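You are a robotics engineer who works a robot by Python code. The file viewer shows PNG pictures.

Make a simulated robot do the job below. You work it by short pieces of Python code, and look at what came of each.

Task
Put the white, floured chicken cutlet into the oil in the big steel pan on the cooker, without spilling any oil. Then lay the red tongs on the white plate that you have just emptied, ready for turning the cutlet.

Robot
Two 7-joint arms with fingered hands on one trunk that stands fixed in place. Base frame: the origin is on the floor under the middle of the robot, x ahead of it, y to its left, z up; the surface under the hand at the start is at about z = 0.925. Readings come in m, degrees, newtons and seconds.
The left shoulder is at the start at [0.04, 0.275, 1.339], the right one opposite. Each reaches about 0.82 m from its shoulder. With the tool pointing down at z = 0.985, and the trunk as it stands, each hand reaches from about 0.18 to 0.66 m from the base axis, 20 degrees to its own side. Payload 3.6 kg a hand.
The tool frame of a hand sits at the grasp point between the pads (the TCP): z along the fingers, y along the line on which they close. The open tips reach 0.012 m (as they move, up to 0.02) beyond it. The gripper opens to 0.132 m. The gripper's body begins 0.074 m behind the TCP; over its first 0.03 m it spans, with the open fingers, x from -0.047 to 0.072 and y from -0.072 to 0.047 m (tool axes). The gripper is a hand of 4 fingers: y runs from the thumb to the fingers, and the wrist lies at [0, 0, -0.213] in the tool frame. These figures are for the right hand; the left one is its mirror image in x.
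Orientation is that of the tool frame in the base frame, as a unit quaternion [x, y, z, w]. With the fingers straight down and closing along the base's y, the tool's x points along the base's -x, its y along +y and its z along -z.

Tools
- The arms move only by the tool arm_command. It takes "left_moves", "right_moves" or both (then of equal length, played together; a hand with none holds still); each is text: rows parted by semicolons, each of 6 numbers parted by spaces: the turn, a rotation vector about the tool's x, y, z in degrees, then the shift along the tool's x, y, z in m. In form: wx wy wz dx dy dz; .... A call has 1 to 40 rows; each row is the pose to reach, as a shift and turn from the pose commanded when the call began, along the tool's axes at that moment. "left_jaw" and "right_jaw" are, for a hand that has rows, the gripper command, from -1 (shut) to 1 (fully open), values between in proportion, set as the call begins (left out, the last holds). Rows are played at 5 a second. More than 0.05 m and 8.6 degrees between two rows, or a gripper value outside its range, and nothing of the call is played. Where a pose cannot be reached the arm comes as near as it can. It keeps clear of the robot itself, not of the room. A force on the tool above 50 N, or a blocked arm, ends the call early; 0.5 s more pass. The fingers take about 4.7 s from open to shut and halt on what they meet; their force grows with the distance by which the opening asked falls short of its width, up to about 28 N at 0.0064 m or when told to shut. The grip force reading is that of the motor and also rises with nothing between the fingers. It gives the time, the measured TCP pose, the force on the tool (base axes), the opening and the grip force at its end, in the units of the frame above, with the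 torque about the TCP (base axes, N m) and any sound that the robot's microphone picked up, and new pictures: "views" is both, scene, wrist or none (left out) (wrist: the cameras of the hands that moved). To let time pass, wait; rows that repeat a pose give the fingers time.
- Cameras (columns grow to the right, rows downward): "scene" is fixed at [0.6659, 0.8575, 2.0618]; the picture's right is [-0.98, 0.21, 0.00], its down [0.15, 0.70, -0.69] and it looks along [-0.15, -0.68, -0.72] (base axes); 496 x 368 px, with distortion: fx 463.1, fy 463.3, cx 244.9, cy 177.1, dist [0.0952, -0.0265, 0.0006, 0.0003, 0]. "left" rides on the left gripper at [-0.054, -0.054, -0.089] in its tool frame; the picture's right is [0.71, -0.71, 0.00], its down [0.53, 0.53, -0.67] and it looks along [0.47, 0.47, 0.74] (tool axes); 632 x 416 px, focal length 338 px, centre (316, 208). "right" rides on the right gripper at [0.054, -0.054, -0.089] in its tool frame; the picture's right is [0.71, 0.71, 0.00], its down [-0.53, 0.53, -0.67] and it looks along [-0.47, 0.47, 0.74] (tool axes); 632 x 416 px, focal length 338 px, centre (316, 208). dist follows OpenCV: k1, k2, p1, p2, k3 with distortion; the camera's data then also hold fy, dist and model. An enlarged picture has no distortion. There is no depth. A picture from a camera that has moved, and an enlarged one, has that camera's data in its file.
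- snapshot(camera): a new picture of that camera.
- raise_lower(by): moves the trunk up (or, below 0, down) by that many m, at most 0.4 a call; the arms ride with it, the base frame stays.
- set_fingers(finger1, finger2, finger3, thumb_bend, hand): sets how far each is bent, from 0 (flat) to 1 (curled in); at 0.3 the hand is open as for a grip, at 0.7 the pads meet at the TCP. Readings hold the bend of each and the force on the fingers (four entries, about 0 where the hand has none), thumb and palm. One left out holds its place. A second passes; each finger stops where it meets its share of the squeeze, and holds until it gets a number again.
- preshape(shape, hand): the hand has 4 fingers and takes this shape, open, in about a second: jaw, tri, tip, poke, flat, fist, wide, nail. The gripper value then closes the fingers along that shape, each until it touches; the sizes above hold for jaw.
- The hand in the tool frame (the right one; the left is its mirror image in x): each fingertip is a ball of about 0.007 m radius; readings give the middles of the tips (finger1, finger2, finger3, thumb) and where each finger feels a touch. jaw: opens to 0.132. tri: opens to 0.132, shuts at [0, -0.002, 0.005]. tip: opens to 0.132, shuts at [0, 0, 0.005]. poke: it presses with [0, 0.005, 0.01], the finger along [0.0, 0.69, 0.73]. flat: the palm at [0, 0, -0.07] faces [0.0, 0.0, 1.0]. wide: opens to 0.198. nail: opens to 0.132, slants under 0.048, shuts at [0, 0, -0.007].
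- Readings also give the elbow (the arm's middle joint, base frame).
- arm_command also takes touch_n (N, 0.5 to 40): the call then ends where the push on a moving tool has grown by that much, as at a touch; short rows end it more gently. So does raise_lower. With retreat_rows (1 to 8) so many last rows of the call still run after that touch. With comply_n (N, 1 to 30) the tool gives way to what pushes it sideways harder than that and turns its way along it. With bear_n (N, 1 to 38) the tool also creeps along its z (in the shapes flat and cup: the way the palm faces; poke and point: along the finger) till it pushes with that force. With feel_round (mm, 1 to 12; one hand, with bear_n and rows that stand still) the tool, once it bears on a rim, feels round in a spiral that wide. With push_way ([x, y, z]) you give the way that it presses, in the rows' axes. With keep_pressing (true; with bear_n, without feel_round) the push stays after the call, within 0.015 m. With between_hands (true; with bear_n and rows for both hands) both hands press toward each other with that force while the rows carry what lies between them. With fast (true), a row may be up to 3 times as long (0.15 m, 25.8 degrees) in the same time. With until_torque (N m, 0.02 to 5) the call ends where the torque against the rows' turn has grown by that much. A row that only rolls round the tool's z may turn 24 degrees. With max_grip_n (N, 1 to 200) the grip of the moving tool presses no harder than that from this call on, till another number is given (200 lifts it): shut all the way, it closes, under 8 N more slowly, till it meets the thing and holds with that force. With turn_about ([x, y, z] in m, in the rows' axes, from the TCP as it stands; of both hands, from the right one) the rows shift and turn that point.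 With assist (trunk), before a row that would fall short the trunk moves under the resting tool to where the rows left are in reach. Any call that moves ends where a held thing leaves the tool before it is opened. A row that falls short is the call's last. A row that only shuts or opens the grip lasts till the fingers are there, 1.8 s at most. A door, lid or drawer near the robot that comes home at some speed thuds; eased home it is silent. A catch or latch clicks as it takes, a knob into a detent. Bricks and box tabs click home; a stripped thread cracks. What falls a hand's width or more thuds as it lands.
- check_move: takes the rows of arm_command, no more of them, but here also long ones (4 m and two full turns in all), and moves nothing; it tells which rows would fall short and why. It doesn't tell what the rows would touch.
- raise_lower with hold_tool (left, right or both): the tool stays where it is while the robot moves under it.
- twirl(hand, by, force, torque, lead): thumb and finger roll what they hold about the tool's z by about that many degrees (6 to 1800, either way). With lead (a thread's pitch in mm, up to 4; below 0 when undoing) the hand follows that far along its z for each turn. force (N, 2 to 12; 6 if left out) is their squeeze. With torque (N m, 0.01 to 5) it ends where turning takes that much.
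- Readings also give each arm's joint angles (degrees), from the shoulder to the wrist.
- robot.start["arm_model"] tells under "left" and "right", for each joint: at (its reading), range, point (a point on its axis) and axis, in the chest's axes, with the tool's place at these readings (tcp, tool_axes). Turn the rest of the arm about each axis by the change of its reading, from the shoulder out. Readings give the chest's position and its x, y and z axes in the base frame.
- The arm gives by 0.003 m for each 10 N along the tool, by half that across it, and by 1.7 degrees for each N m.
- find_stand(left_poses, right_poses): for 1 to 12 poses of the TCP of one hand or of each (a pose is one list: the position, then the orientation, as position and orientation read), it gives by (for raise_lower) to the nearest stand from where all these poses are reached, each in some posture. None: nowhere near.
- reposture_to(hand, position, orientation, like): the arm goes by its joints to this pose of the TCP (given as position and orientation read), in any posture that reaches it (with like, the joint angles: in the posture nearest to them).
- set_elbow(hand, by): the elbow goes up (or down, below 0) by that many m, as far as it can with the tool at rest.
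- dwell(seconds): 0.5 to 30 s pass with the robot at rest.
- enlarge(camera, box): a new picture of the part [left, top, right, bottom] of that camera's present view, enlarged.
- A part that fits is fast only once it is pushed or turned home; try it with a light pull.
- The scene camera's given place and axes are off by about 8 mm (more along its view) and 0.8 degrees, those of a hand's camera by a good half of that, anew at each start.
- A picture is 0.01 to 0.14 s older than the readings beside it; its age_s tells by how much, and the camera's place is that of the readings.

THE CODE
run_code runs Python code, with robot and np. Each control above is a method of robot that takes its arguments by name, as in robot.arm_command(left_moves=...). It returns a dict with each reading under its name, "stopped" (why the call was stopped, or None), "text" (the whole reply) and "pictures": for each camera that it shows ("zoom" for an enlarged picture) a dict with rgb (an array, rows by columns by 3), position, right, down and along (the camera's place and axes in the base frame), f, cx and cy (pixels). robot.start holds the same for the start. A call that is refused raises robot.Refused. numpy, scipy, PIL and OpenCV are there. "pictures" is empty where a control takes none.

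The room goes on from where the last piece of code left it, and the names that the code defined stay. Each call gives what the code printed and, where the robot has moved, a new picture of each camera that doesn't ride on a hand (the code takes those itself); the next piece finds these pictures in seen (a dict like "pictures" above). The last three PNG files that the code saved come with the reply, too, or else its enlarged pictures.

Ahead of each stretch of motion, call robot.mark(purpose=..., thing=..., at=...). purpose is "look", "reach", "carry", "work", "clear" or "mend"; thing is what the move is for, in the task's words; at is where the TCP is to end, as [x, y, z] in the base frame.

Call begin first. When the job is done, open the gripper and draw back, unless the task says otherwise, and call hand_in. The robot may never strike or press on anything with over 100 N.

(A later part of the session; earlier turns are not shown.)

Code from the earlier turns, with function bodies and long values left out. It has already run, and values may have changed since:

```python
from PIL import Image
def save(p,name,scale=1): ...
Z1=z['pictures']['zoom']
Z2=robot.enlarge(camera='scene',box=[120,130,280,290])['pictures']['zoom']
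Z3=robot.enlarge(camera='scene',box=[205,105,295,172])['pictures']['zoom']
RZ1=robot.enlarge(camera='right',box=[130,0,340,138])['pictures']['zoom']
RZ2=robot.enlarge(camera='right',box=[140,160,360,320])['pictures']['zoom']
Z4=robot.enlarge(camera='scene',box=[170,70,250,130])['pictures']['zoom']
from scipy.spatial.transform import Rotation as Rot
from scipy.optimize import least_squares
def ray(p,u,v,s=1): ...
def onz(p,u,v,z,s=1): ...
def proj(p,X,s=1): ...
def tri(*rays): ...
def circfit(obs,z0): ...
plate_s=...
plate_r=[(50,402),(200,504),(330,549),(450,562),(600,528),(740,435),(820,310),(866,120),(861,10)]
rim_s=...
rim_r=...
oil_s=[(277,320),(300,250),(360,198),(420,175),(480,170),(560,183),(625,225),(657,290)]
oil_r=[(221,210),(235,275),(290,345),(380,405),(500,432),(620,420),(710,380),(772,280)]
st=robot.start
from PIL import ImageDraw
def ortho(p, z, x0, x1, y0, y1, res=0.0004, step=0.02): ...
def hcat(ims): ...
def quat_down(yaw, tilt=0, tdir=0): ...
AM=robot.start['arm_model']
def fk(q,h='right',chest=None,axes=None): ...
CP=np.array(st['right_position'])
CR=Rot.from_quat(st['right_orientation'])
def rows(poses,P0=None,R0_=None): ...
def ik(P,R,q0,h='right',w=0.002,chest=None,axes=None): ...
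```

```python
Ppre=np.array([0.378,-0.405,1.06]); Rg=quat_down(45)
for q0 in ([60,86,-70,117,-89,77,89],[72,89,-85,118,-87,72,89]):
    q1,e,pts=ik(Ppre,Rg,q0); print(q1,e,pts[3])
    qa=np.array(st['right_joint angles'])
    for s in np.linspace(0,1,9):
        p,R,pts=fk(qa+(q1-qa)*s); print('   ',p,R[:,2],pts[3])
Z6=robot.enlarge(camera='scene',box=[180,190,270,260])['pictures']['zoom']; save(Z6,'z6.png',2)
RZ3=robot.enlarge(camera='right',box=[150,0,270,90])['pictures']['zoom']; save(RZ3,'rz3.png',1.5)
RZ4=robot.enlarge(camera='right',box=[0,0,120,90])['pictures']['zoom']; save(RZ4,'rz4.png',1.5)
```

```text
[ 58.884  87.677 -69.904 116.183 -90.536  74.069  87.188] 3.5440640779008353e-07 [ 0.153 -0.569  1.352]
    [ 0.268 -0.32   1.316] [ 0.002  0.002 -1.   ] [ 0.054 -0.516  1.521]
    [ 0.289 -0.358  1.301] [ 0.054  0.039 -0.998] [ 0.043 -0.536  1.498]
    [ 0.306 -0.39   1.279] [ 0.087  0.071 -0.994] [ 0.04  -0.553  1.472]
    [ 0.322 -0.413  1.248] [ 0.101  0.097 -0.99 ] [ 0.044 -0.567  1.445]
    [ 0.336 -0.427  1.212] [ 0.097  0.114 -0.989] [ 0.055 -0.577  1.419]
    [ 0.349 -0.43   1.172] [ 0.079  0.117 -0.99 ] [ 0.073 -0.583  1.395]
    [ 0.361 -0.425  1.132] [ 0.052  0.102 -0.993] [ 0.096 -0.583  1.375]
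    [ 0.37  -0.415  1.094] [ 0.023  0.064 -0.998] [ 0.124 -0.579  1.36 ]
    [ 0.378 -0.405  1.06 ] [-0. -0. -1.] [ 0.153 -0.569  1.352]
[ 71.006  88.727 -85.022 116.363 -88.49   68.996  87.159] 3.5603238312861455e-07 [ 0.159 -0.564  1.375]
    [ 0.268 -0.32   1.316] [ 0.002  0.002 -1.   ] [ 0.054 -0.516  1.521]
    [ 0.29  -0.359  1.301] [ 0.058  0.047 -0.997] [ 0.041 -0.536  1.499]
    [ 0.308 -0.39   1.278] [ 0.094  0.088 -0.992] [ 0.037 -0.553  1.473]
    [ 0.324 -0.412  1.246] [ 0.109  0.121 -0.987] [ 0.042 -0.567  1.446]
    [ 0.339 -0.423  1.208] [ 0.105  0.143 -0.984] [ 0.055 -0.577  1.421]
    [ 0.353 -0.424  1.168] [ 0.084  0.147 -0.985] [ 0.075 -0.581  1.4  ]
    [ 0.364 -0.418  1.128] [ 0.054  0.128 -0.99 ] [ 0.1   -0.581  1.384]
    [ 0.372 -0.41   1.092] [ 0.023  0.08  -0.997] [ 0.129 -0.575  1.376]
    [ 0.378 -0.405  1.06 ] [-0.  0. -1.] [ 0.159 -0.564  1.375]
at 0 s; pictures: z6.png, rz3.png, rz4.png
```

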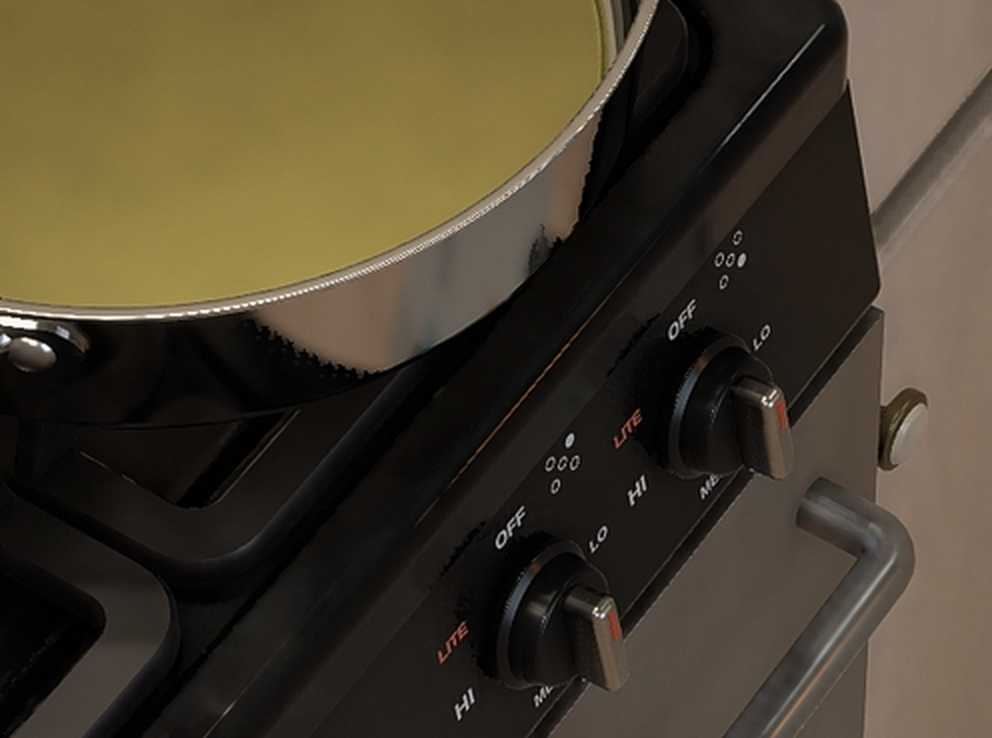

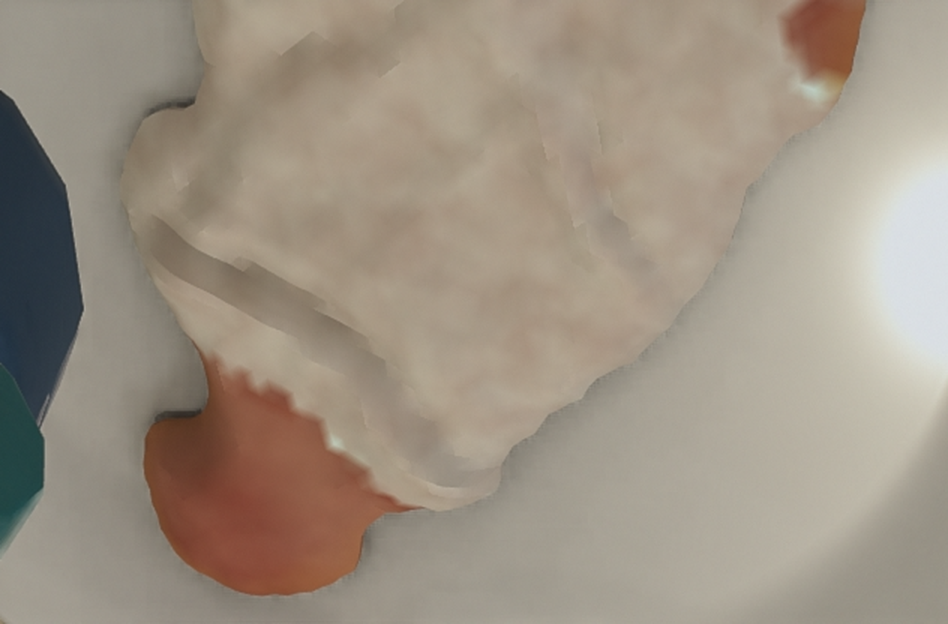

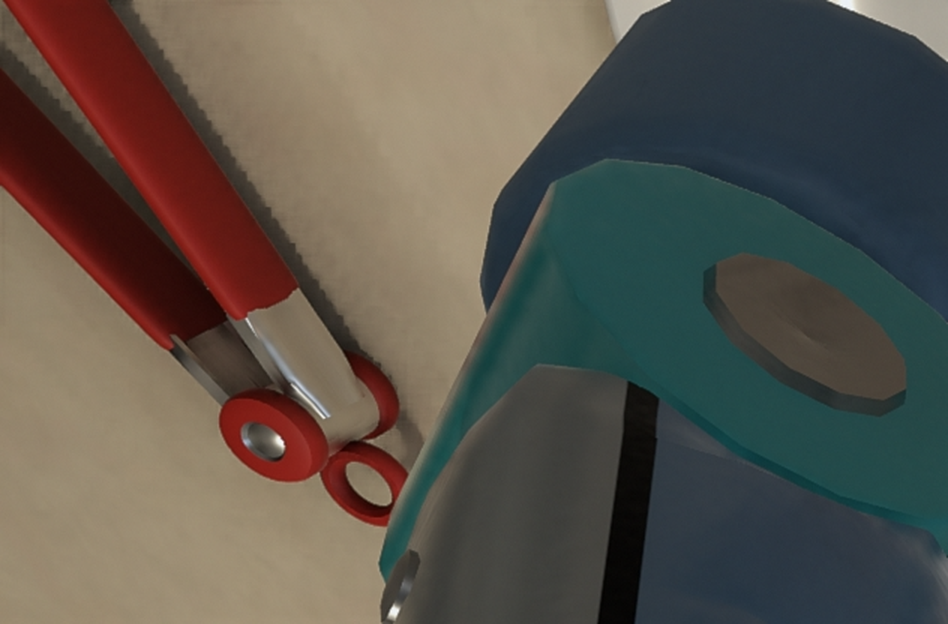

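```python
Ppre=np.array([0.378,-0.397,1.06]); Rg=quat_down(45)
robot.mark(purpose='reach',thing='floured chicken cutlet',at=list(Ppre))
t=robot.reposture_to(hand='right',position=list(Ppre),orientation=list(Rg.as_quat()),like=[66,87,-79,116,-89,71,88])
print(t['text'])
CP=Ppre.copy(); CR=Rg
R1=robot.snapshot(camera='right')['pictures']['right']; save(R1,'r1.png',2)
print({k:v for k,v in R1.items() if k!='rgb'})
```

```text
t: 4.4
left_position: [0.416, -0.0354, 1.228]
left_orientation: [-0.001, 1.0, 0.0, 0.001]
left_ft_force: [0.6, -0.6, 1.0]
left_torque: [0.0, 0.0, -0.02]
left_grip_width: 0.1318
left_grip_force: 0.1
left_shape: jaw
left_bend: [0.3, 0.3, 0.3, 0.3]
left_finger forces: [0.0, 0.1, 0.0, 0.0, 0.0, 0.0]
left_fingertips: [[-0.0736, 0.0003, 0.005], [0.0006, 0.0736, 0.0057], [0.0731, 0.0002, 0.0052], [0.0, -0.0731, 0.0048]]
left_joint angles: [105.8, 21.4, -74.6, 79.5, -73.9, 91.6, -9.8]
left_elbow: [0.3414, 0.2449, 1.4266]
right_position: [0.3781, -0.3967, 1.0605]
right_orientation: [-0.383, 0.924, -0.002, 0.0]
right_ft_force: [-0.1, -0.4, 0.7]
right_torque: [-0.04, -0.02, 0.02]
right_grip_width: 0.132
right_grip_force: 0.0
right_shape: jaw
right_bend: [0.3, 0.3, 0.3, 0.3]
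right_finger forces: [0.0, 0.1, 0.0, 0.0, 0.0, 0.0]
right_fingertips: [[0.0718, 0.0, 0.0054], [0.0001, 0.0719, 0.0047], [-0.0718, -0.0001, 0.0048], [0.0001, -0.0733, 0.0043]]
right_joint angles: [64.1, 87.7, -75.6, 117.6, -90.2, 72.7, 89.2]
right_elbow: [0.1573, -0.5709, 1.3626]
trunk travel left (down, up): [-0.59, 0.085]
chest position: [0.0004, -0.0, 1.3135]
chest axes: [[1.0, 0.0, -0.0026], [0.0, 1.0, 0.0], [0.0026, 0.0, 1.0]]
{'position': array([ 0.377, -0.473,  1.149]), 'right': array([-1.   ,  0.001, -0.002]), 'down': array([-0.001,  0.747,  0.665]), 'along': array([ 0.002,  0.665, -0.747]), 'f': 338.5, 'cx': 316.0, 'cy': 208.0, 'age_s': 0.026}
at 4 s; pictures: scene, r1.png
```

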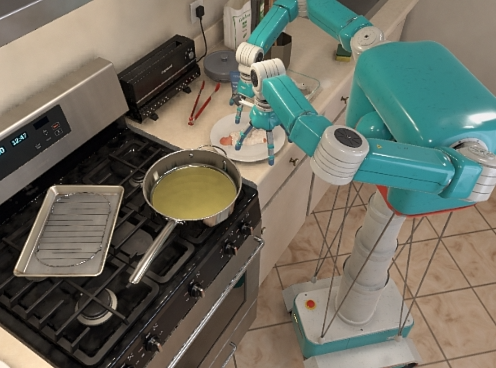

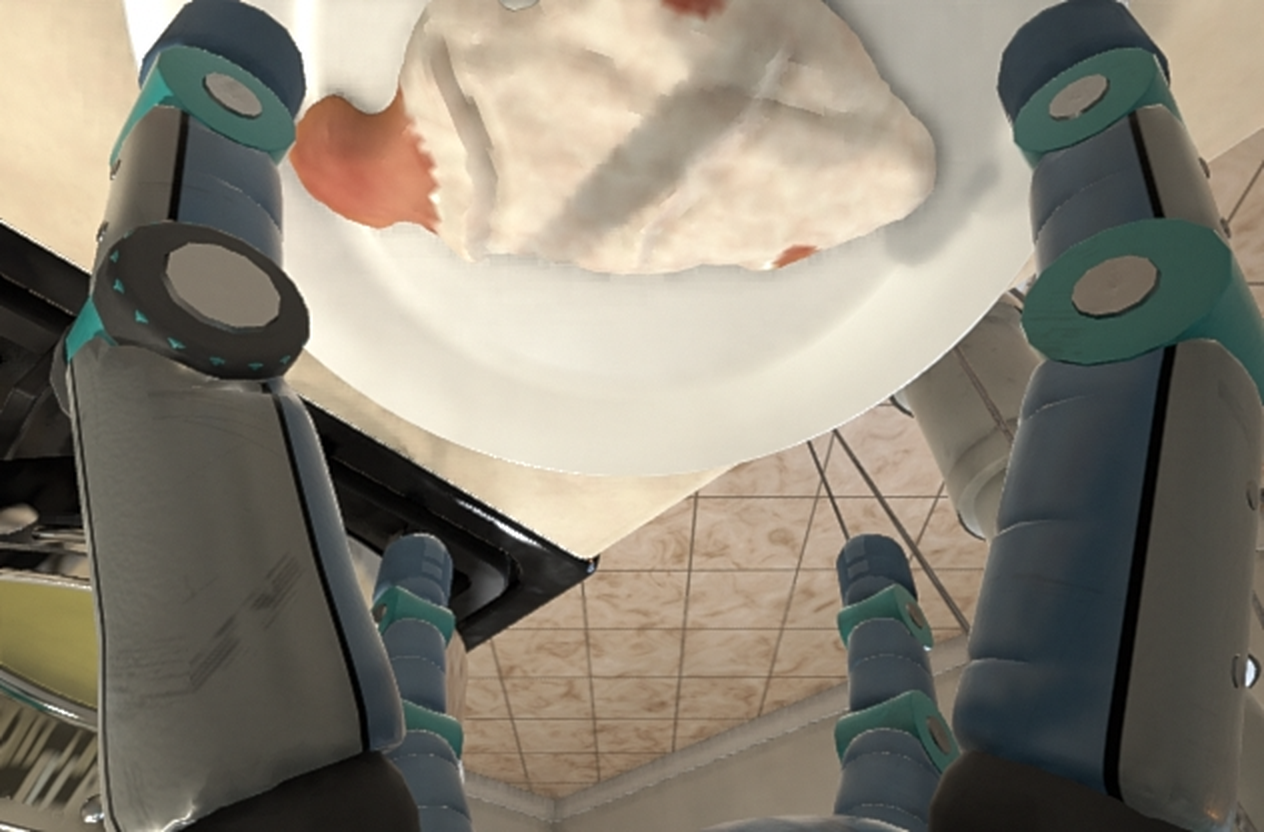

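```python
RZ5=robot.enlarge(camera='right',box=[135,0,495,237])['pictures']['zoom']; save(RZ5,'rz5.png',2)
Z7=robot.enlarge(camera='scene',box=[205,105,295,172])['pictures']['zoom']
hcat([ortho(RZ5,0.938,0.26,0.50,-0.48,-0.25,res=0.00035),ortho(RZ1,0.938,0.26,0.50,-0.48,-0.25,res=0.00035)]).save('o1.png')
np.set_printoptions(precision=4,suppress=True,linewidth=160)
T=np.array(t['right_position'])+Rot.from_quat(t['right_orientation']).apply(t['right_fingertips'])
print(T,proj(R1,T,2))
plate_r1=[(124,5),(305,352),(400,418),(500,458),(630,475),(740,462),(850,421),(950,350),(1025,265)]
print('plate',circfit([(RZ1,1.5,plate_r),(R1,2,plate_r1)],0.95))
print('plate',circfit([(Z3,2,plate_s),(RZ1,1.5,plate_r),(R1,2,plate_r1)],0.95))
RZ6=robot.enlarge(camera='right',box=[170,230,490,416])['pictures']['zoom']
im=Image.fromarray(RZ6['rgb']).resize((1264,832)); d=ImageDraw.Draw(im)
for X in T:
    u,v=proj(RZ6,X,2)[0]; r=0.007*RZ6['f']*2/((X-RZ6['position'])@RZ6['along']); d.ellipse([u-r,v-r,u+r,v+r],outline='red')
im.save('rz6.png')
```

```text
[[ 0.3274 -0.4475  1.0552]
 [ 0.3272 -0.346   1.0555]
 [ 0.4289 -0.346   1.0556]
 [ 0.4299 -0.4486  1.0565]] [[1023.1732   81.5209]
 [ 853.7643  561.7348]
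 [ 407.0718  561.2985]
 [ 217.2405   75.3252]]
plate (array([ 0.3816, -0.3951,  0.9446,  0.1393]), np.float64(0.00353343647353066))
plate (array([ 0.3814, -0.3977,  0.9472,  0.1393]), np.float64(0.0055178073647974835))
at 4 s; pictures: rz5.png, o1.png, rz6.png
```

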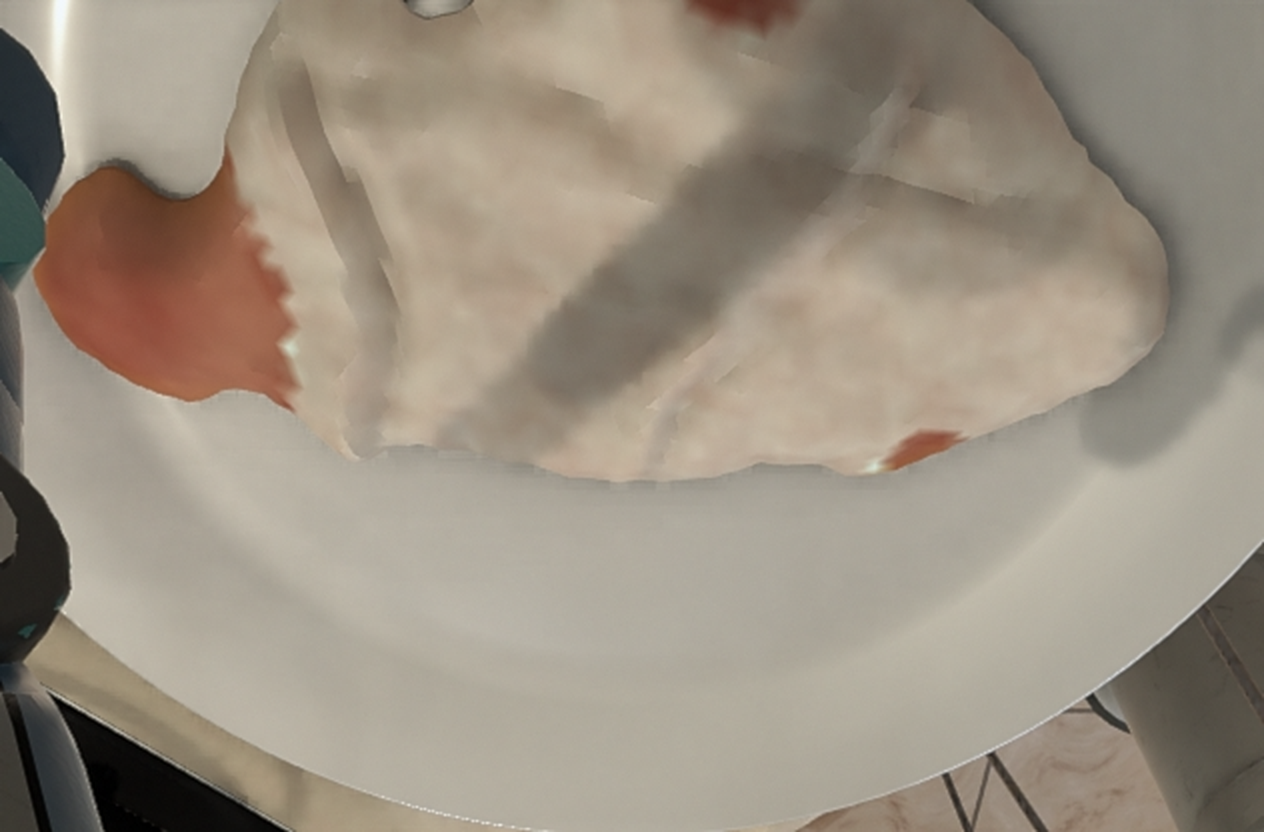

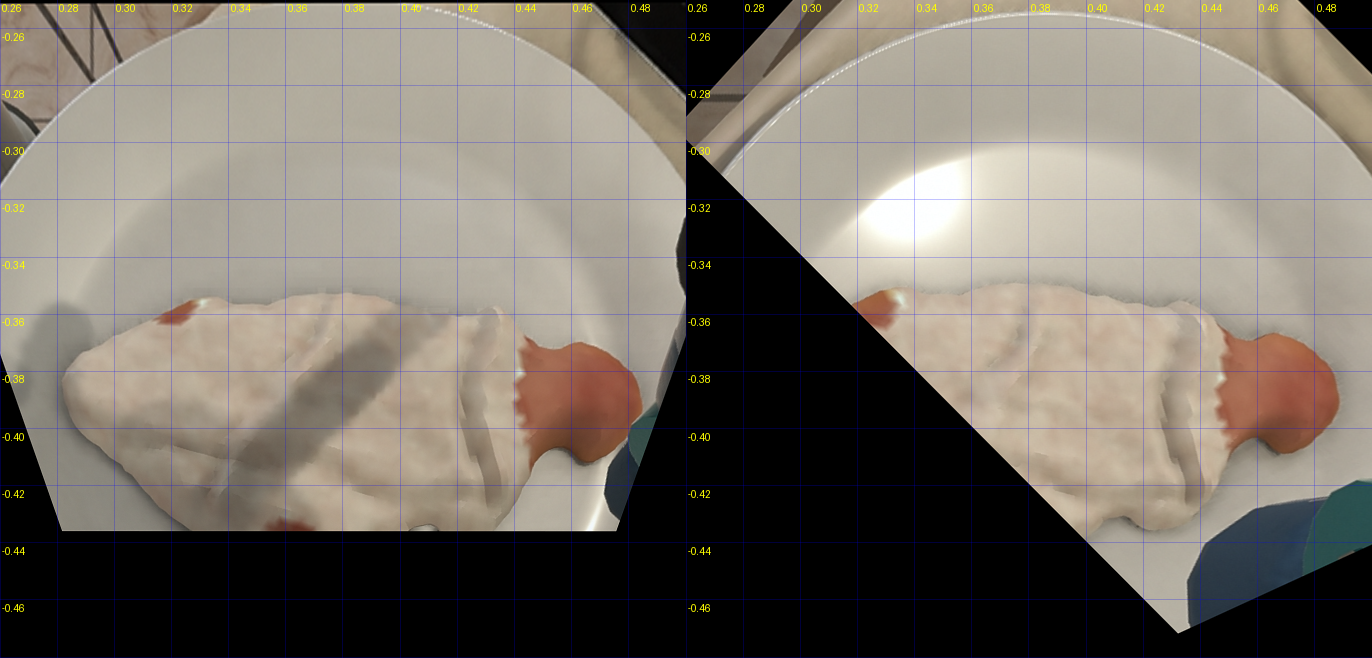

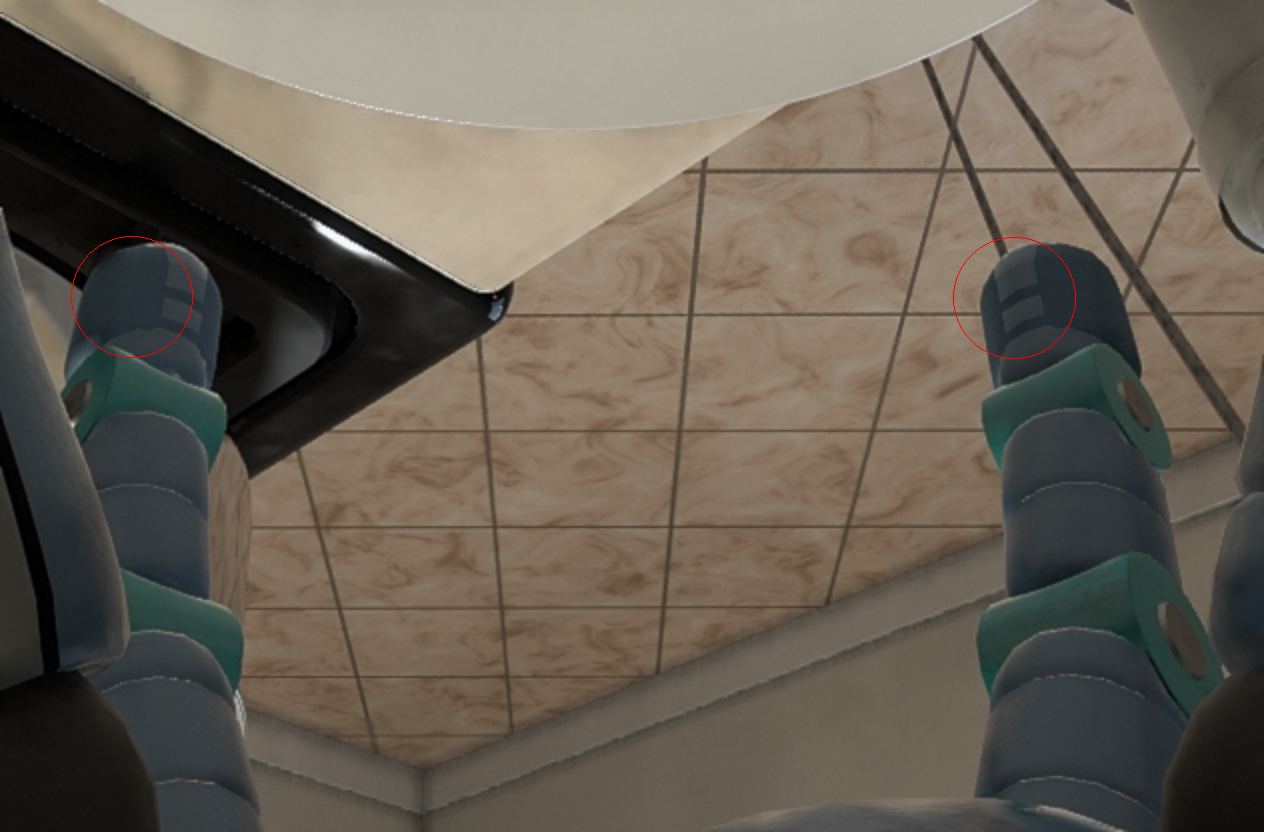

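```python
def adj(p,c):
    q=dict(p); B=np.array([p['right'],p['down'],p['along']]).T
    U,_,Vt=np.linalg.svd(B); B=U@Vt
    q['position']=np.array(p['position'])+B@c[:3]; B2=B@Rot.from_rotvec(c[3:]).as_matrix()
    q['right'],q['down'],q['along']=B2.T; return q
def isscene(p): return abs(p['position'][2]-2.0618)<1e-3
def tips(t,h):
    F=np.array(t[h+'_fingertips'],float); F[:,:2]*=(0.073/np.linalg.norm(F[:,:2],axis=1))[:,None]; F[:,2]=0.005
    return np.array(t[h+'_position'])+Rot.from_quat(t[h+'_orientation']).apply(F)
TL=tips(st,'left'); TR=tips(t,'right'); TR0=tips(st,'right')
known=[(Z3,2,TL[0],(359,471),1.0),(Z3,2,TL[1],(729,635),1.0),(Z3,2,TL[2],(941,389),1.0),
       (RZ6,2,TR[1],(1050,303),0.7),(RZ6,2,TR[2],(154,303),0.7),(R1,2,TR[0],(1068,66),1.2),(R1,2,TR[3],(236,66),1.2),
       (Z1,1,TR0[1],(393,51),1.5),(Z1,1,TR0[2],(301,19),1.5)]
match={'w1':[(RZ1,1.5,(580,58)),(Z3,2,(638,406)),(RZ5,2,(873,467))],
       'w2':[(RZ1,1.5,(271,288)),(Z3,2,(302,378)),(RZ5,2,(291,346))],
       'hinge':[(RZ4,1.5,(263,440)),(Z4,2,(260,592))],
       'ring':[(RZ4,1.5,(368,483)),(Z4,2,(247,657))]}
circ={'plate':([(Z3,2,plate_s),(RZ1,1.5,plate_r),(R1,2,plate_r1)],[0.382,-0.396,0.948,0.139]),
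      'rim':([(Z2,2,rim_s),(RZ2,1.5,rim_r)],[0.614,-0.136,1.02,0.15]),
      'oil':([(Z2,2,oil_s),(RZ2,1.5,oil_r)],[0.614,-0.136,0.958,0.13])}
def bundle():
    global CH,CS
    def res(x,show=False):
        ch,cs=x[:6],x[6:12]; A=lambda p: adj(p,cs if isscene(p) else ch)
        out=list(ch[:3]/0.003)+list(ch[3:]/0.006)+list(cs[:3]/0.007)+list(cs[3:]/0.01)
        for p,s,X,uv,sg in known:
            o,d=ray(A(p),*uv,s); out+=list(np.cross(X-o,d)/(0.001*sg))
        for k,obs in match.items():
            rs=[ray(A(p),*uv,s) for p,s,uv in obs]; X,e=tri(*rs)
            for o,d in rs: out+=list(np.cross(X-o,d)/0.0008)
            if show: print(k,X,e)
        for i,(k,(obs,_)) in enumerate(circ.items()):
            q=x[12+4*i:16+4*i]; e=[]
            for p,s,pts in obs:
                pa=A(p)
                for u,v in pts:
                    X=onz(pa,u,v,q[2],s); e.append(np.hypot(X[0]-q[0],X[1]-q[1])-q[3])
            out+=list(np.array(e)/0.0015)
            if show: print(k,q,np.std(e))
        return np.array(out)
    r=least_squares(res,np.r_[np.zeros(12),np.concatenate([v[1] for v in circ.values()])],loss='soft_l1',x_scale=0.01)
    res(r.x,True); CH,CS=r.x[:6],r.x[6:12]; print(CH,CS,r.cost)
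bundle()
cal=lambda p: adj(p,CS if isscene(p) else CH)
hcat([ortho(cal(RZ5),0.938,0.26,0.50,-0.48,-0.30,res=0.00035),ortho(cal(Z7),0.94,0.26,0.50,-0.48,-0.30,res=0.00035)]).save('o1.png')
```

```text
w1 [ 0.3332 -0.3556  0.9365] [0.0006, 0.0004, 0.0004]
w2 [ 0.4411 -0.3829  0.9435] [0.0004, 0.0007, 0.0006]
hinge [ 0.5727 -0.5199  0.9532] [0.0001, 0.0001]
ring [ 0.5792 -0.5079  0.9382] [0.0001, 0.0001]
plate [ 0.3812 -0.3957  0.9431  0.139 ] 0.0008878802194081128
rim [ 0.6133 -0.1347  1.0133  0.15  ] 0.0009918151468171878
oil [ 0.6116 -0.1351  0.9501  0.1307] 0.0008944356468069067
[-0.0042  0.001   0.0015  0.0078  0.0081  0.0042] [ 0.002   0.0024 -0.0002 -0.0013  0.0006 -0.0103] 18.29054412958611
at 4 s; pictures: o1.png
```

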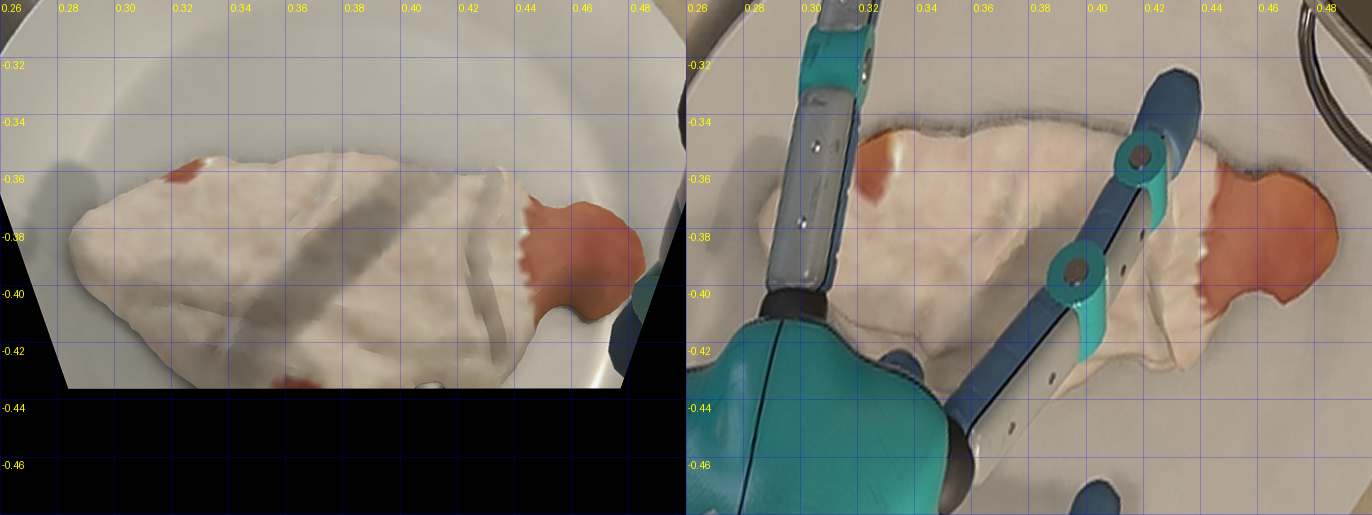

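```python
from scipy.spatial.transform import Slerp
from scipy.interpolate import CubicSpline, BSpline
def brief(t,h='right'):
    print('t',t['t'],'stopped',t['stopped'])
    for k in t:
        if k.startswith(h+'_') or 'sound' in k: print(' ',k,t[k])
def path(ctrl,R1_,n,rs=(0,1),P0=None,R0_=None):
    # smooth B-spline through control polygon from the commanded pose, eased in and out
    P0=CP if P0 is None else P0; R0_=CR if R0_ is None else R0_
    C=np.array([P0]+[np.array(c,float) for c in ctrl]); k=min(2,len(C)-1)
    kn=np.r_[[0]*k,np.linspace(0,1,len(C)-k+1),[1]*k]; sp=BSpline(kn,C,k)
    u=np.linspace(0,1,400); X=sp(u); L=np.r_[0,np.cumsum(np.linalg.norm(np.diff(X,axis=0),axis=1))]+u*1e-9
    s=(1-np.cos(np.pi*np.arange(1,n+1)/n))/2
    sl=Slerp([0,1],Rot.concatenate([R0_,R1_])); out=[]
    for si in s:
        f=np.clip((si-rs[0])/(rs[1]-rs[0]),0,1)
        out.append((sp(np.interp(si*L[-1],L,u)),sl(f)))
    return out
def go(poses,**kw):
    global CP,CR
    t=robot.arm_command(right_moves=rows(poses),**kw)
    if t['stopped']:
        CP=np.array(t['right_position']); CR=Rot.from_quat(t['right_orientation']); print(t['text'][:400])
    else: CP,CR=np.array(poses[-1][0]),poses[-1][1]
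    brief(t); return t
Pg=np.array([0.379,-0.397,0.9445])
ps=path([Pg],Rg,8)
print(robot.check_move(right_moves=rows(ps+[([0.39,-0.39,1.09],Rg),([0.6,-0.15,1.09],Rg),([0.6,-0.145,0.965],quat_down(45,5,10))]))['text'])
robot.mark(purpose='reach',thing='floured chicken cutlet',at=list(Pg))
t=robot.preshape(shape='wide',hand='right'); brief(t)
t=go(ps,right_jaw=0.55,views='wrist')
R2=t['pictures']['right']; save(R2,'r2.png',2)
Z8=robot.enlarge(camera='scene',box=[205,105,295,172])['pictures']['zoom']; save(Z8,'z8.png',2)
```

```text
every row is in reach
right fingertips at the last pose, as now bent (base frame): [[0.55, -0.196, 0.955], [0.55, -0.094, 0.956], [0.651, -0.094, 0.965], [0.652, -0.197, 0.964]]
t 5.3 stopped None
  right_position [0.3783, -0.3967, 1.0605]
  right_orientation [-0.383, 0.924, -0.002, 0.0]
  right_ft_force [0.4, -0.4, -0.1]
  right_torque [-0.01, 0.01, 0.0]
  right_grip_width 0.1939
  right_grip_force 0.1
  right_shape wide
  right_bend [0.0, 0.0, 0.0, 0.02]
  right_finger forces [0.1, 0.1, 0.1, 0.0, 0.2, 0.0]
  right_fingertips [[0.1038, -0.0001, -0.0175], [0.0002, 0.1035, -0.017], [-0.1043, 0.0002, -0.017], [0.0002, -0.1033, -0.0169]]
  right_joint angles [64.1, 87.7, -75.6, 117.6, -90.2, 72.7, 89.2]
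  right_elbow [0.1573, -0.5709, 1.3626]
t 7.4 stopped None
  right_position [0.3816, -0.3955, 0.9444]
  right_orientation [-0.383, 0.924, -0.002, 0.0]
  right_ft_force [0.5, -0.8, 0.5]
  right_torque [0.04, 0.04, -0.02]
  right_grip_width 0.1538
  right_grip_force 0.0
  right_shape wide
  right_bend [0.2, 0.21, 0.2, 0.14]
  right_finger forces [0.1, 0.0, 0.0, 0.1, 0.1, 0.1]
  right_fingertips [[0.0826, 0.0007, -0.0008], [-0.0002, 0.0828, -0.0013], [-0.0832, -0.0002, -0.0012], [0.0003, -0.0828, -0.0013]]
  right_joint angles [56.2, 78.1, -83.3, 109.4, -101.6, 61.2, 91.3]
  right_elbow [0.1851, -0.5561, 1.3037]
at 7 s; pictures: scene, r2.png, z8.png
```

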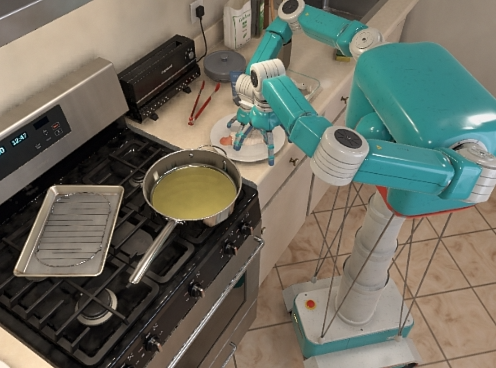

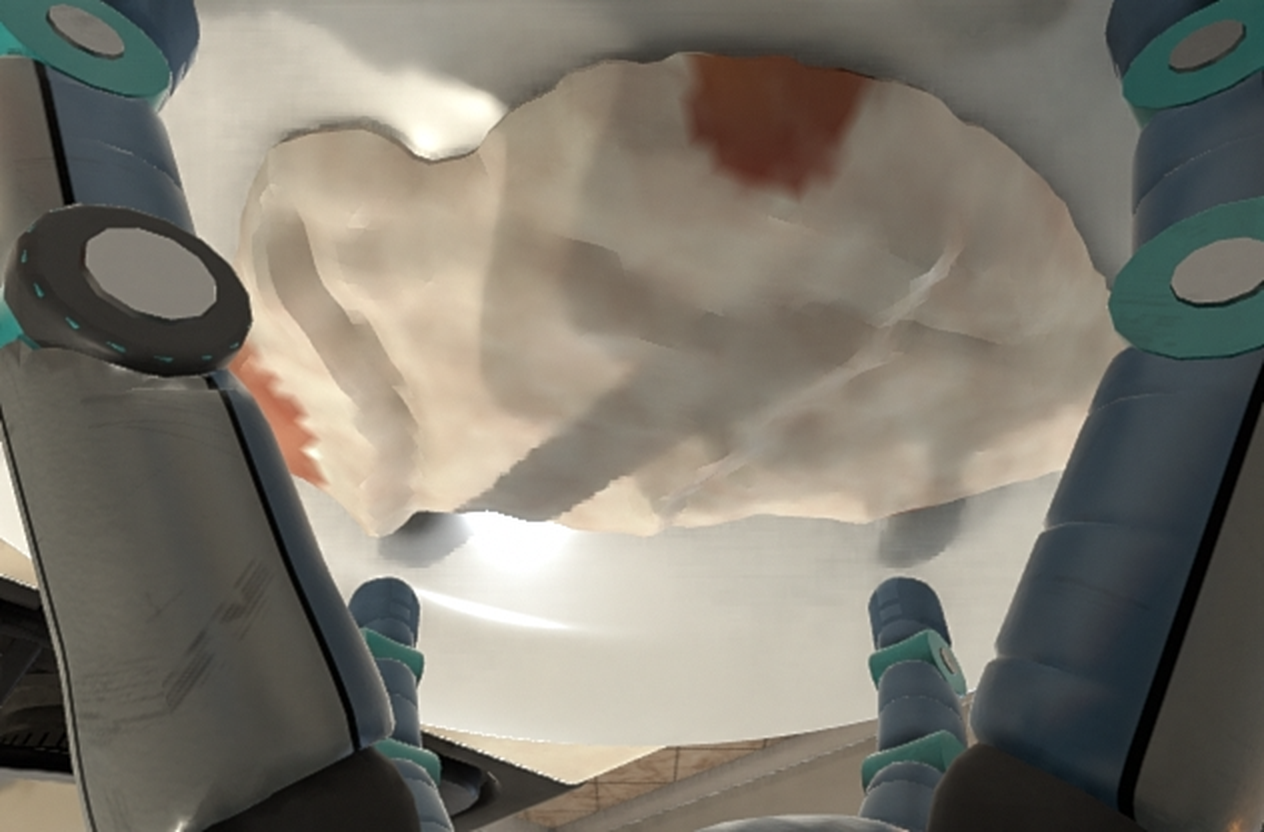

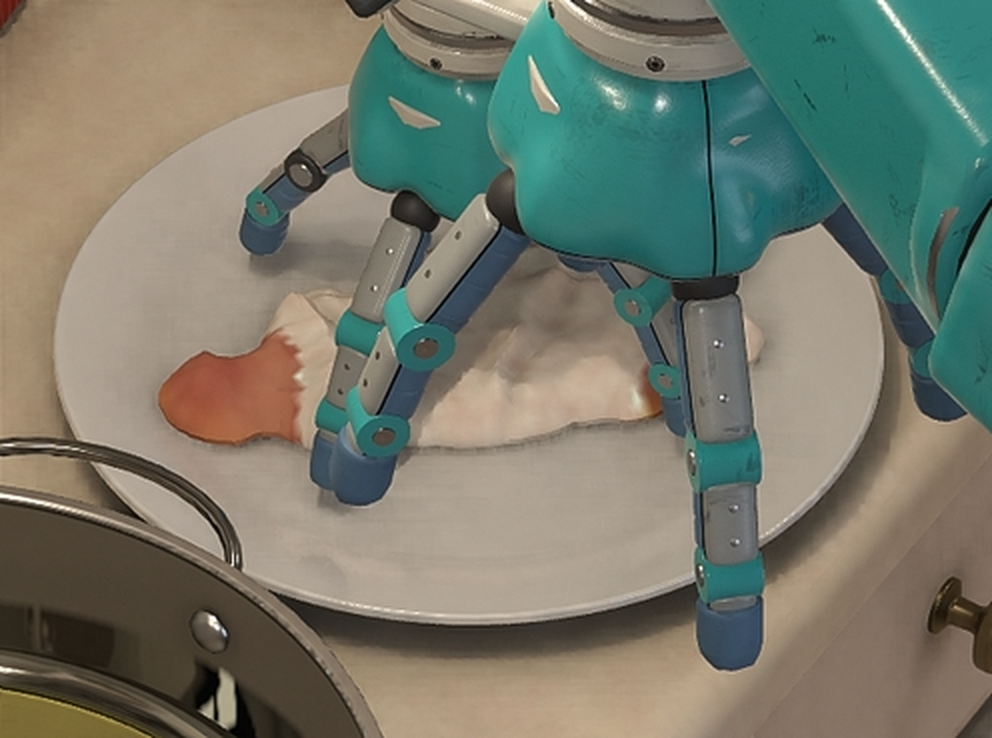

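```python
R2s=robot.snapshot(camera='right'); brief(R2s) if 't' in R2s else print(R2s.keys())
R2=R2s['pictures']['right']
plate_r2=[(395,716),(500,735),(650,745),(780,738),(870,721)]
circ['plate'][0].append((R2,2,plate_r2))
match['w2'].append((R2,2,(312,454)))
match['notch']=[(R2,2,(440,160)),(RZ5,2,(436,17))]
match['crease']=[(R2,2,(932,276)),(RZ5,2,(890,125))]
bundle()
im=ortho(cal(R2),0.936,0.26,0.50,-0.48,-0.30,res=0.00025); d=ImageDraw.Draw(im)
P=np.array(t['right_position']); R=Rot.from_quat(t['right_orientation'])
for r in (0.083,0.066):
  for a in range(4):
    X=P+R.apply([r*np.cos(a*np.pi/2),r*np.sin(a*np.pi/2),0]); u=(X[0]-0.26)/0.00025; v=(-0.30-X[1])/0.00025
    d.ellipse([u-28,v-28,u+28,v+28],outline='red')
im.save('o1.png')
```

```text
dict_keys(['stopped', 'text', 'taken', 'pictures'])
w1 [ 0.3339 -0.3564  0.9382] [0.0005, 0.0003, 0.0003]
w2 [ 0.4413 -0.3835  0.9459] [0.0003, 0.0007, 0.0006, 0.0009]
hinge [ 0.5725 -0.5198  0.956 ] [0.0, 0.0]
ring [ 0.579  -0.5079  0.941 ] [0.0001, 0.0001]
notch [ 0.4118 -0.4327  0.9349] [0.0004, 0.0004]
crease [ 0.3405 -0.4206  0.9474] [0.0005, 0.0005]
plate [ 0.3817 -0.3963  0.9451  0.1383] 0.0012268424060397603
rim [ 0.613  -0.1359  1.0144  0.1496] 0.0010728264286496154
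oil [ 0.6113 -0.1367  0.9517  0.1302] 0.0008733967750645315
[-0.0037  0.0011  0.0022  0.0083  0.0054  0.0014] [ 0.0039  0.0059  0.005   0.0021 -0.001  -0.0091] 25.193446868800468
at 7 s; pictures: o1.png
```

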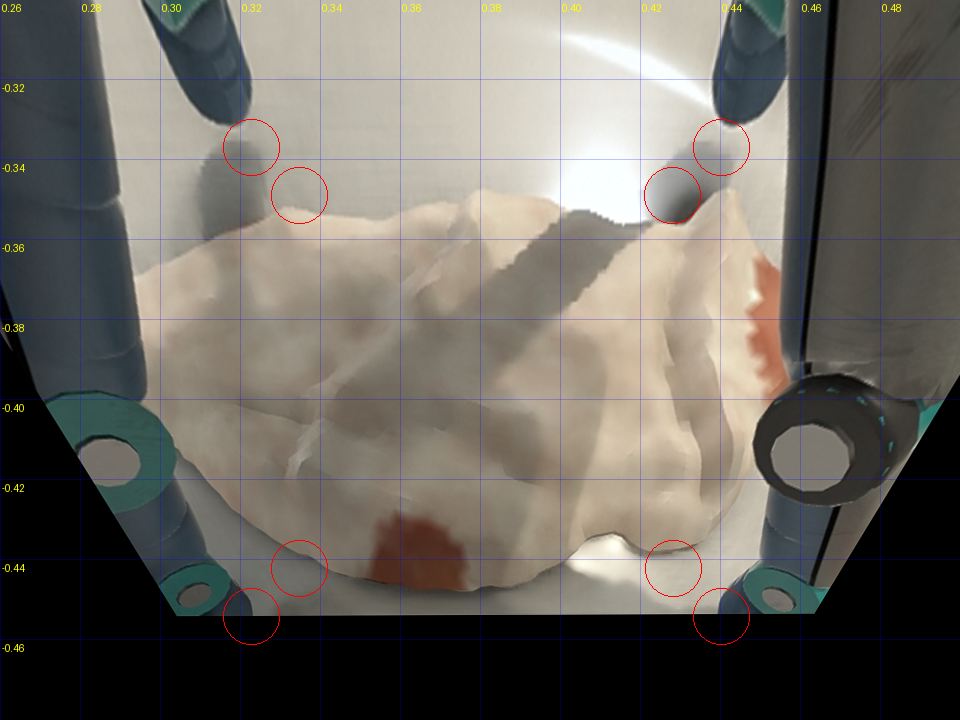

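```python
t=go([(CP+[0,-0.001,0],CR)]*5,right_jaw=-1,max_grip_n=12,views='wrist')
print(t['text'])
R3=t['pictures']['right']; save(R3,'r3.png',2)
```

```text
t 12.5 stopped None
  right_position [0.3804, -0.3979, 0.9475]
  right_orientation [-0.383, 0.924, -0.003, 0.002]
  right_ft_force [1.6, -0.1, 3.0]
  right_mean force [-0.27, -0.05, 2.09]
  right_torque [-0.03, -0.15, 0.02]
  right_grip_width 0.0563
  right_grip_force 11.9
  right_shape wide
  right_bend [0.55, 0.6, 0.53, 0.52]
  right_finger forces [0.1, 0.1, 0.1, 0.0, 0.0, 0.0]
  right_fingertips [[0.0319, 0.0, 0.0036], [0.0002, 0.0241, 0.0013], [-0.0351, -0.0002, 0.0048], [-0.0001, -0.036, 0.005]]
  right_joint angles [56.0, 78.3, -83.2, 109.6, -101.8, 61.0, 91.4]
  right_elbow [0.186, -0.5567, 1.307]
t: 12.5
left_position: [0.4168, -0.0365, 1.2268]
left_orientation: [-0.001, 1.0, 0.0, 0.001]
left_ft_force: [-0.1, -0.3, 0.5]
left_mean force: [0.08, 0.36, -0.15]
left_torque: [-0.03, 0.04, 0.0]
left_grip_width: 0.1318
left_grip_force: 0.1
left_shape: jaw
left_bend: [0.3, 0.3, 0.3, 0.3]
left_finger forces: [0.1, 0.1, 0.0, 0.0, 0.1, 0.1]
left_fingertips: [[-0.0736, 0.0003, 0.005], [0.0006, 0.0736, 0.0057], [0.0731, 0.0002, 0.0052], [0.0, -0.0731, 0.0048]]
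left_joint angles: [106.1, 21.5, -74.5, 79.4, -73.7, 91.9, -9.9]
left_elbow: [0.3386, 0.2436, 1.4233]
right_position: [0.3804, -0.3979, 0.9475]
right_orientation: [-0.383, 0.924, -0.003, 0.002]
right_ft_force: [1.6, -0.1, 3.0]
right_mean force: [-0.27, -0.05, 2.09]
right_torque: [-0.03, -0.15, 0.02]
right_grip_width: 0.0563
right_grip_force: 11.9
right_shape: wide
right_bend: [0.55, 0.6, 0.53, 0.52]
right_finger forces: [0.1, 0.1, 0.1, 0.0, 0.0, 0.0]
right_fingertips: [[0.0319, 0.0, 0.0036], [0.0002, 0.0241, 0.0013], [-0.0351, -0.0002, 0.0048], [-0.0001, -0.036, 0.005]]
right_joint angles: [56.0, 78.3, -83.2, 109.6, -101.8, 61.0, 91.4]
right_elbow: [0.186, -0.5567, 1.307]
right joints allow a turn about the tool's z of: [80.0, -260.0]
trunk travel left (down, up): [-0.59, 0.085]
chest position: [0.0022, -0.0, 1.3095]
chest axes: [[1.0, 0.0, -0.0027], [0.0, 1.0, -0.0001], [0.0027, 0.0001, 1.0]]
at 12 s; pictures: scene, r3.png
```

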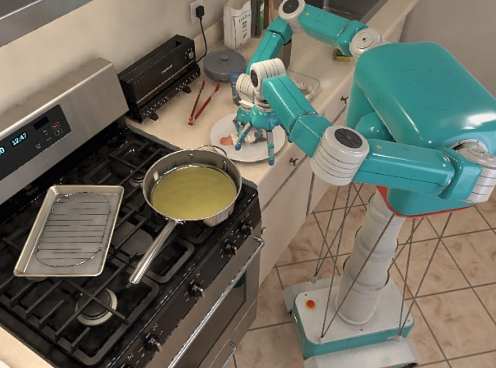

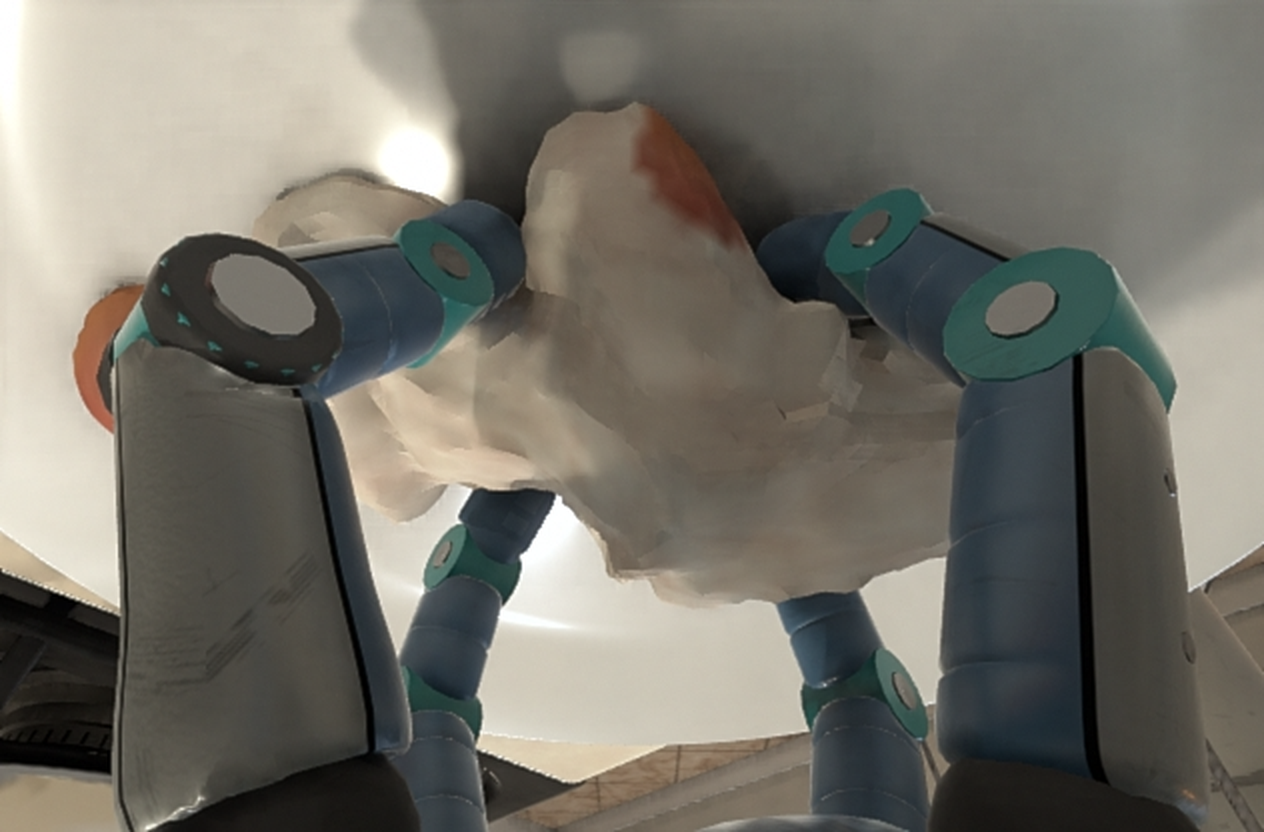

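```python
Z8=robot.enlarge(camera='scene',box=[205,105,295,172])['pictures']['zoom']; save(Z8,'z8.png',2)
R3=robot.snapshot(camera='right')['pictures']['right']; save(R3,'r3.png',1.5)
```

```text
at 14 s; pictures: z8.png, r3.png
```

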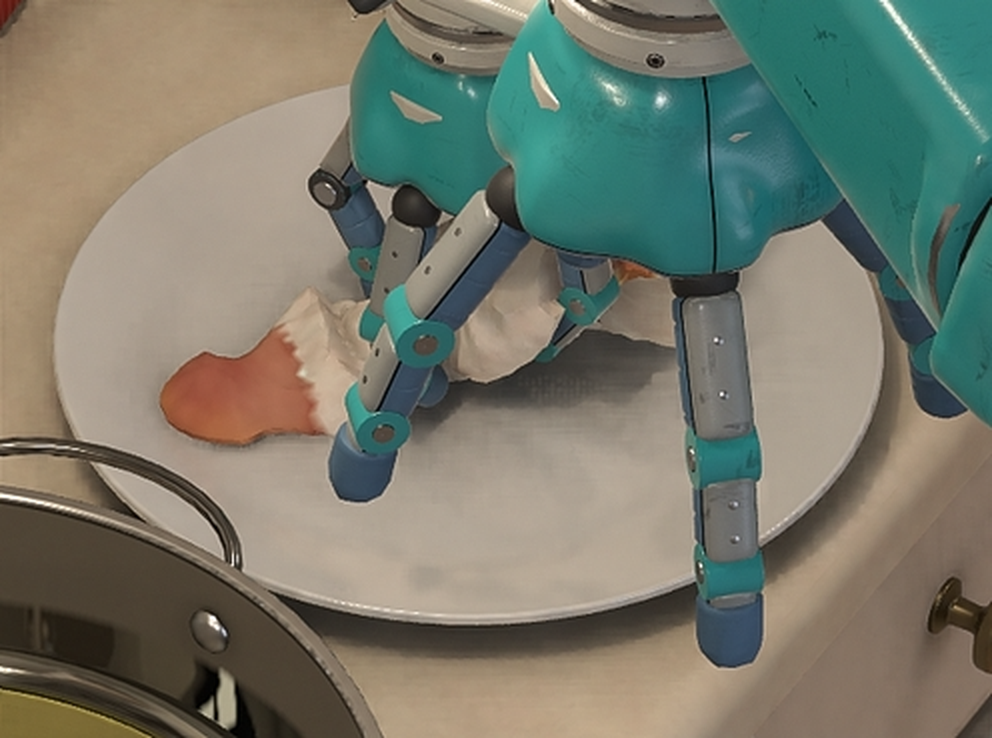

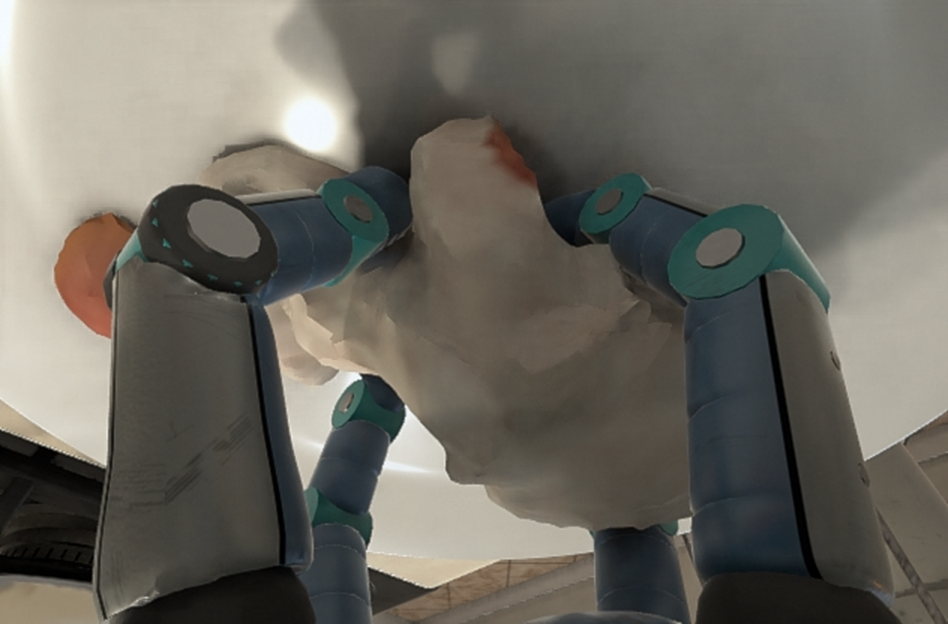

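```python
Pl=np.array([0.388,-0.388,1.10])
robot.mark(purpose='carry',thing='floured chicken cutlet',at=list(Pl))
t=go(path([[0.379,-0.398,1.04],Pl],Rg,10),views='wrist')
R4=t['pictures']['right']; save(R4,'r4.png',1.5)
Z8=robot.enlarge(camera='scene',box=[195,65,315,155])['pictures']['zoom']; save(Z8,'z8.png',2)
```

```text
t 16.9 stopped None
  right_position [0.3875, -0.3862, 1.1006]
  right_orientation [-0.383, 0.924, 0.001, -0.003]
  right_ft_force [-0.1, -0.5, -2.1]
  right_torque [0.0, 0.01, 0.01]
  right_grip_width 0.0362
  right_grip_force 12.4
  right_shape wide
  right_bend [0.69, 0.72, 0.63, 0.57]
  right_finger forces [0.0, 0.0, 0.0, 0.1, 0.0, 0.1]
  right_fingertips [[0.013, 0.0013, 0.0016], [0.0001, 0.0071, -0.0022], [-0.0195, 0.0002, 0.0025], [0.0001, -0.0288, 0.0052]]
  right_joint angles [69.1, 87.4, -73.0, 116.6, -85.1, 78.7, 89.1]
  right_elbow [0.1683, -0.5644, 1.3702]
at 17 s; pictures: scene, r4.png, z8.png
```

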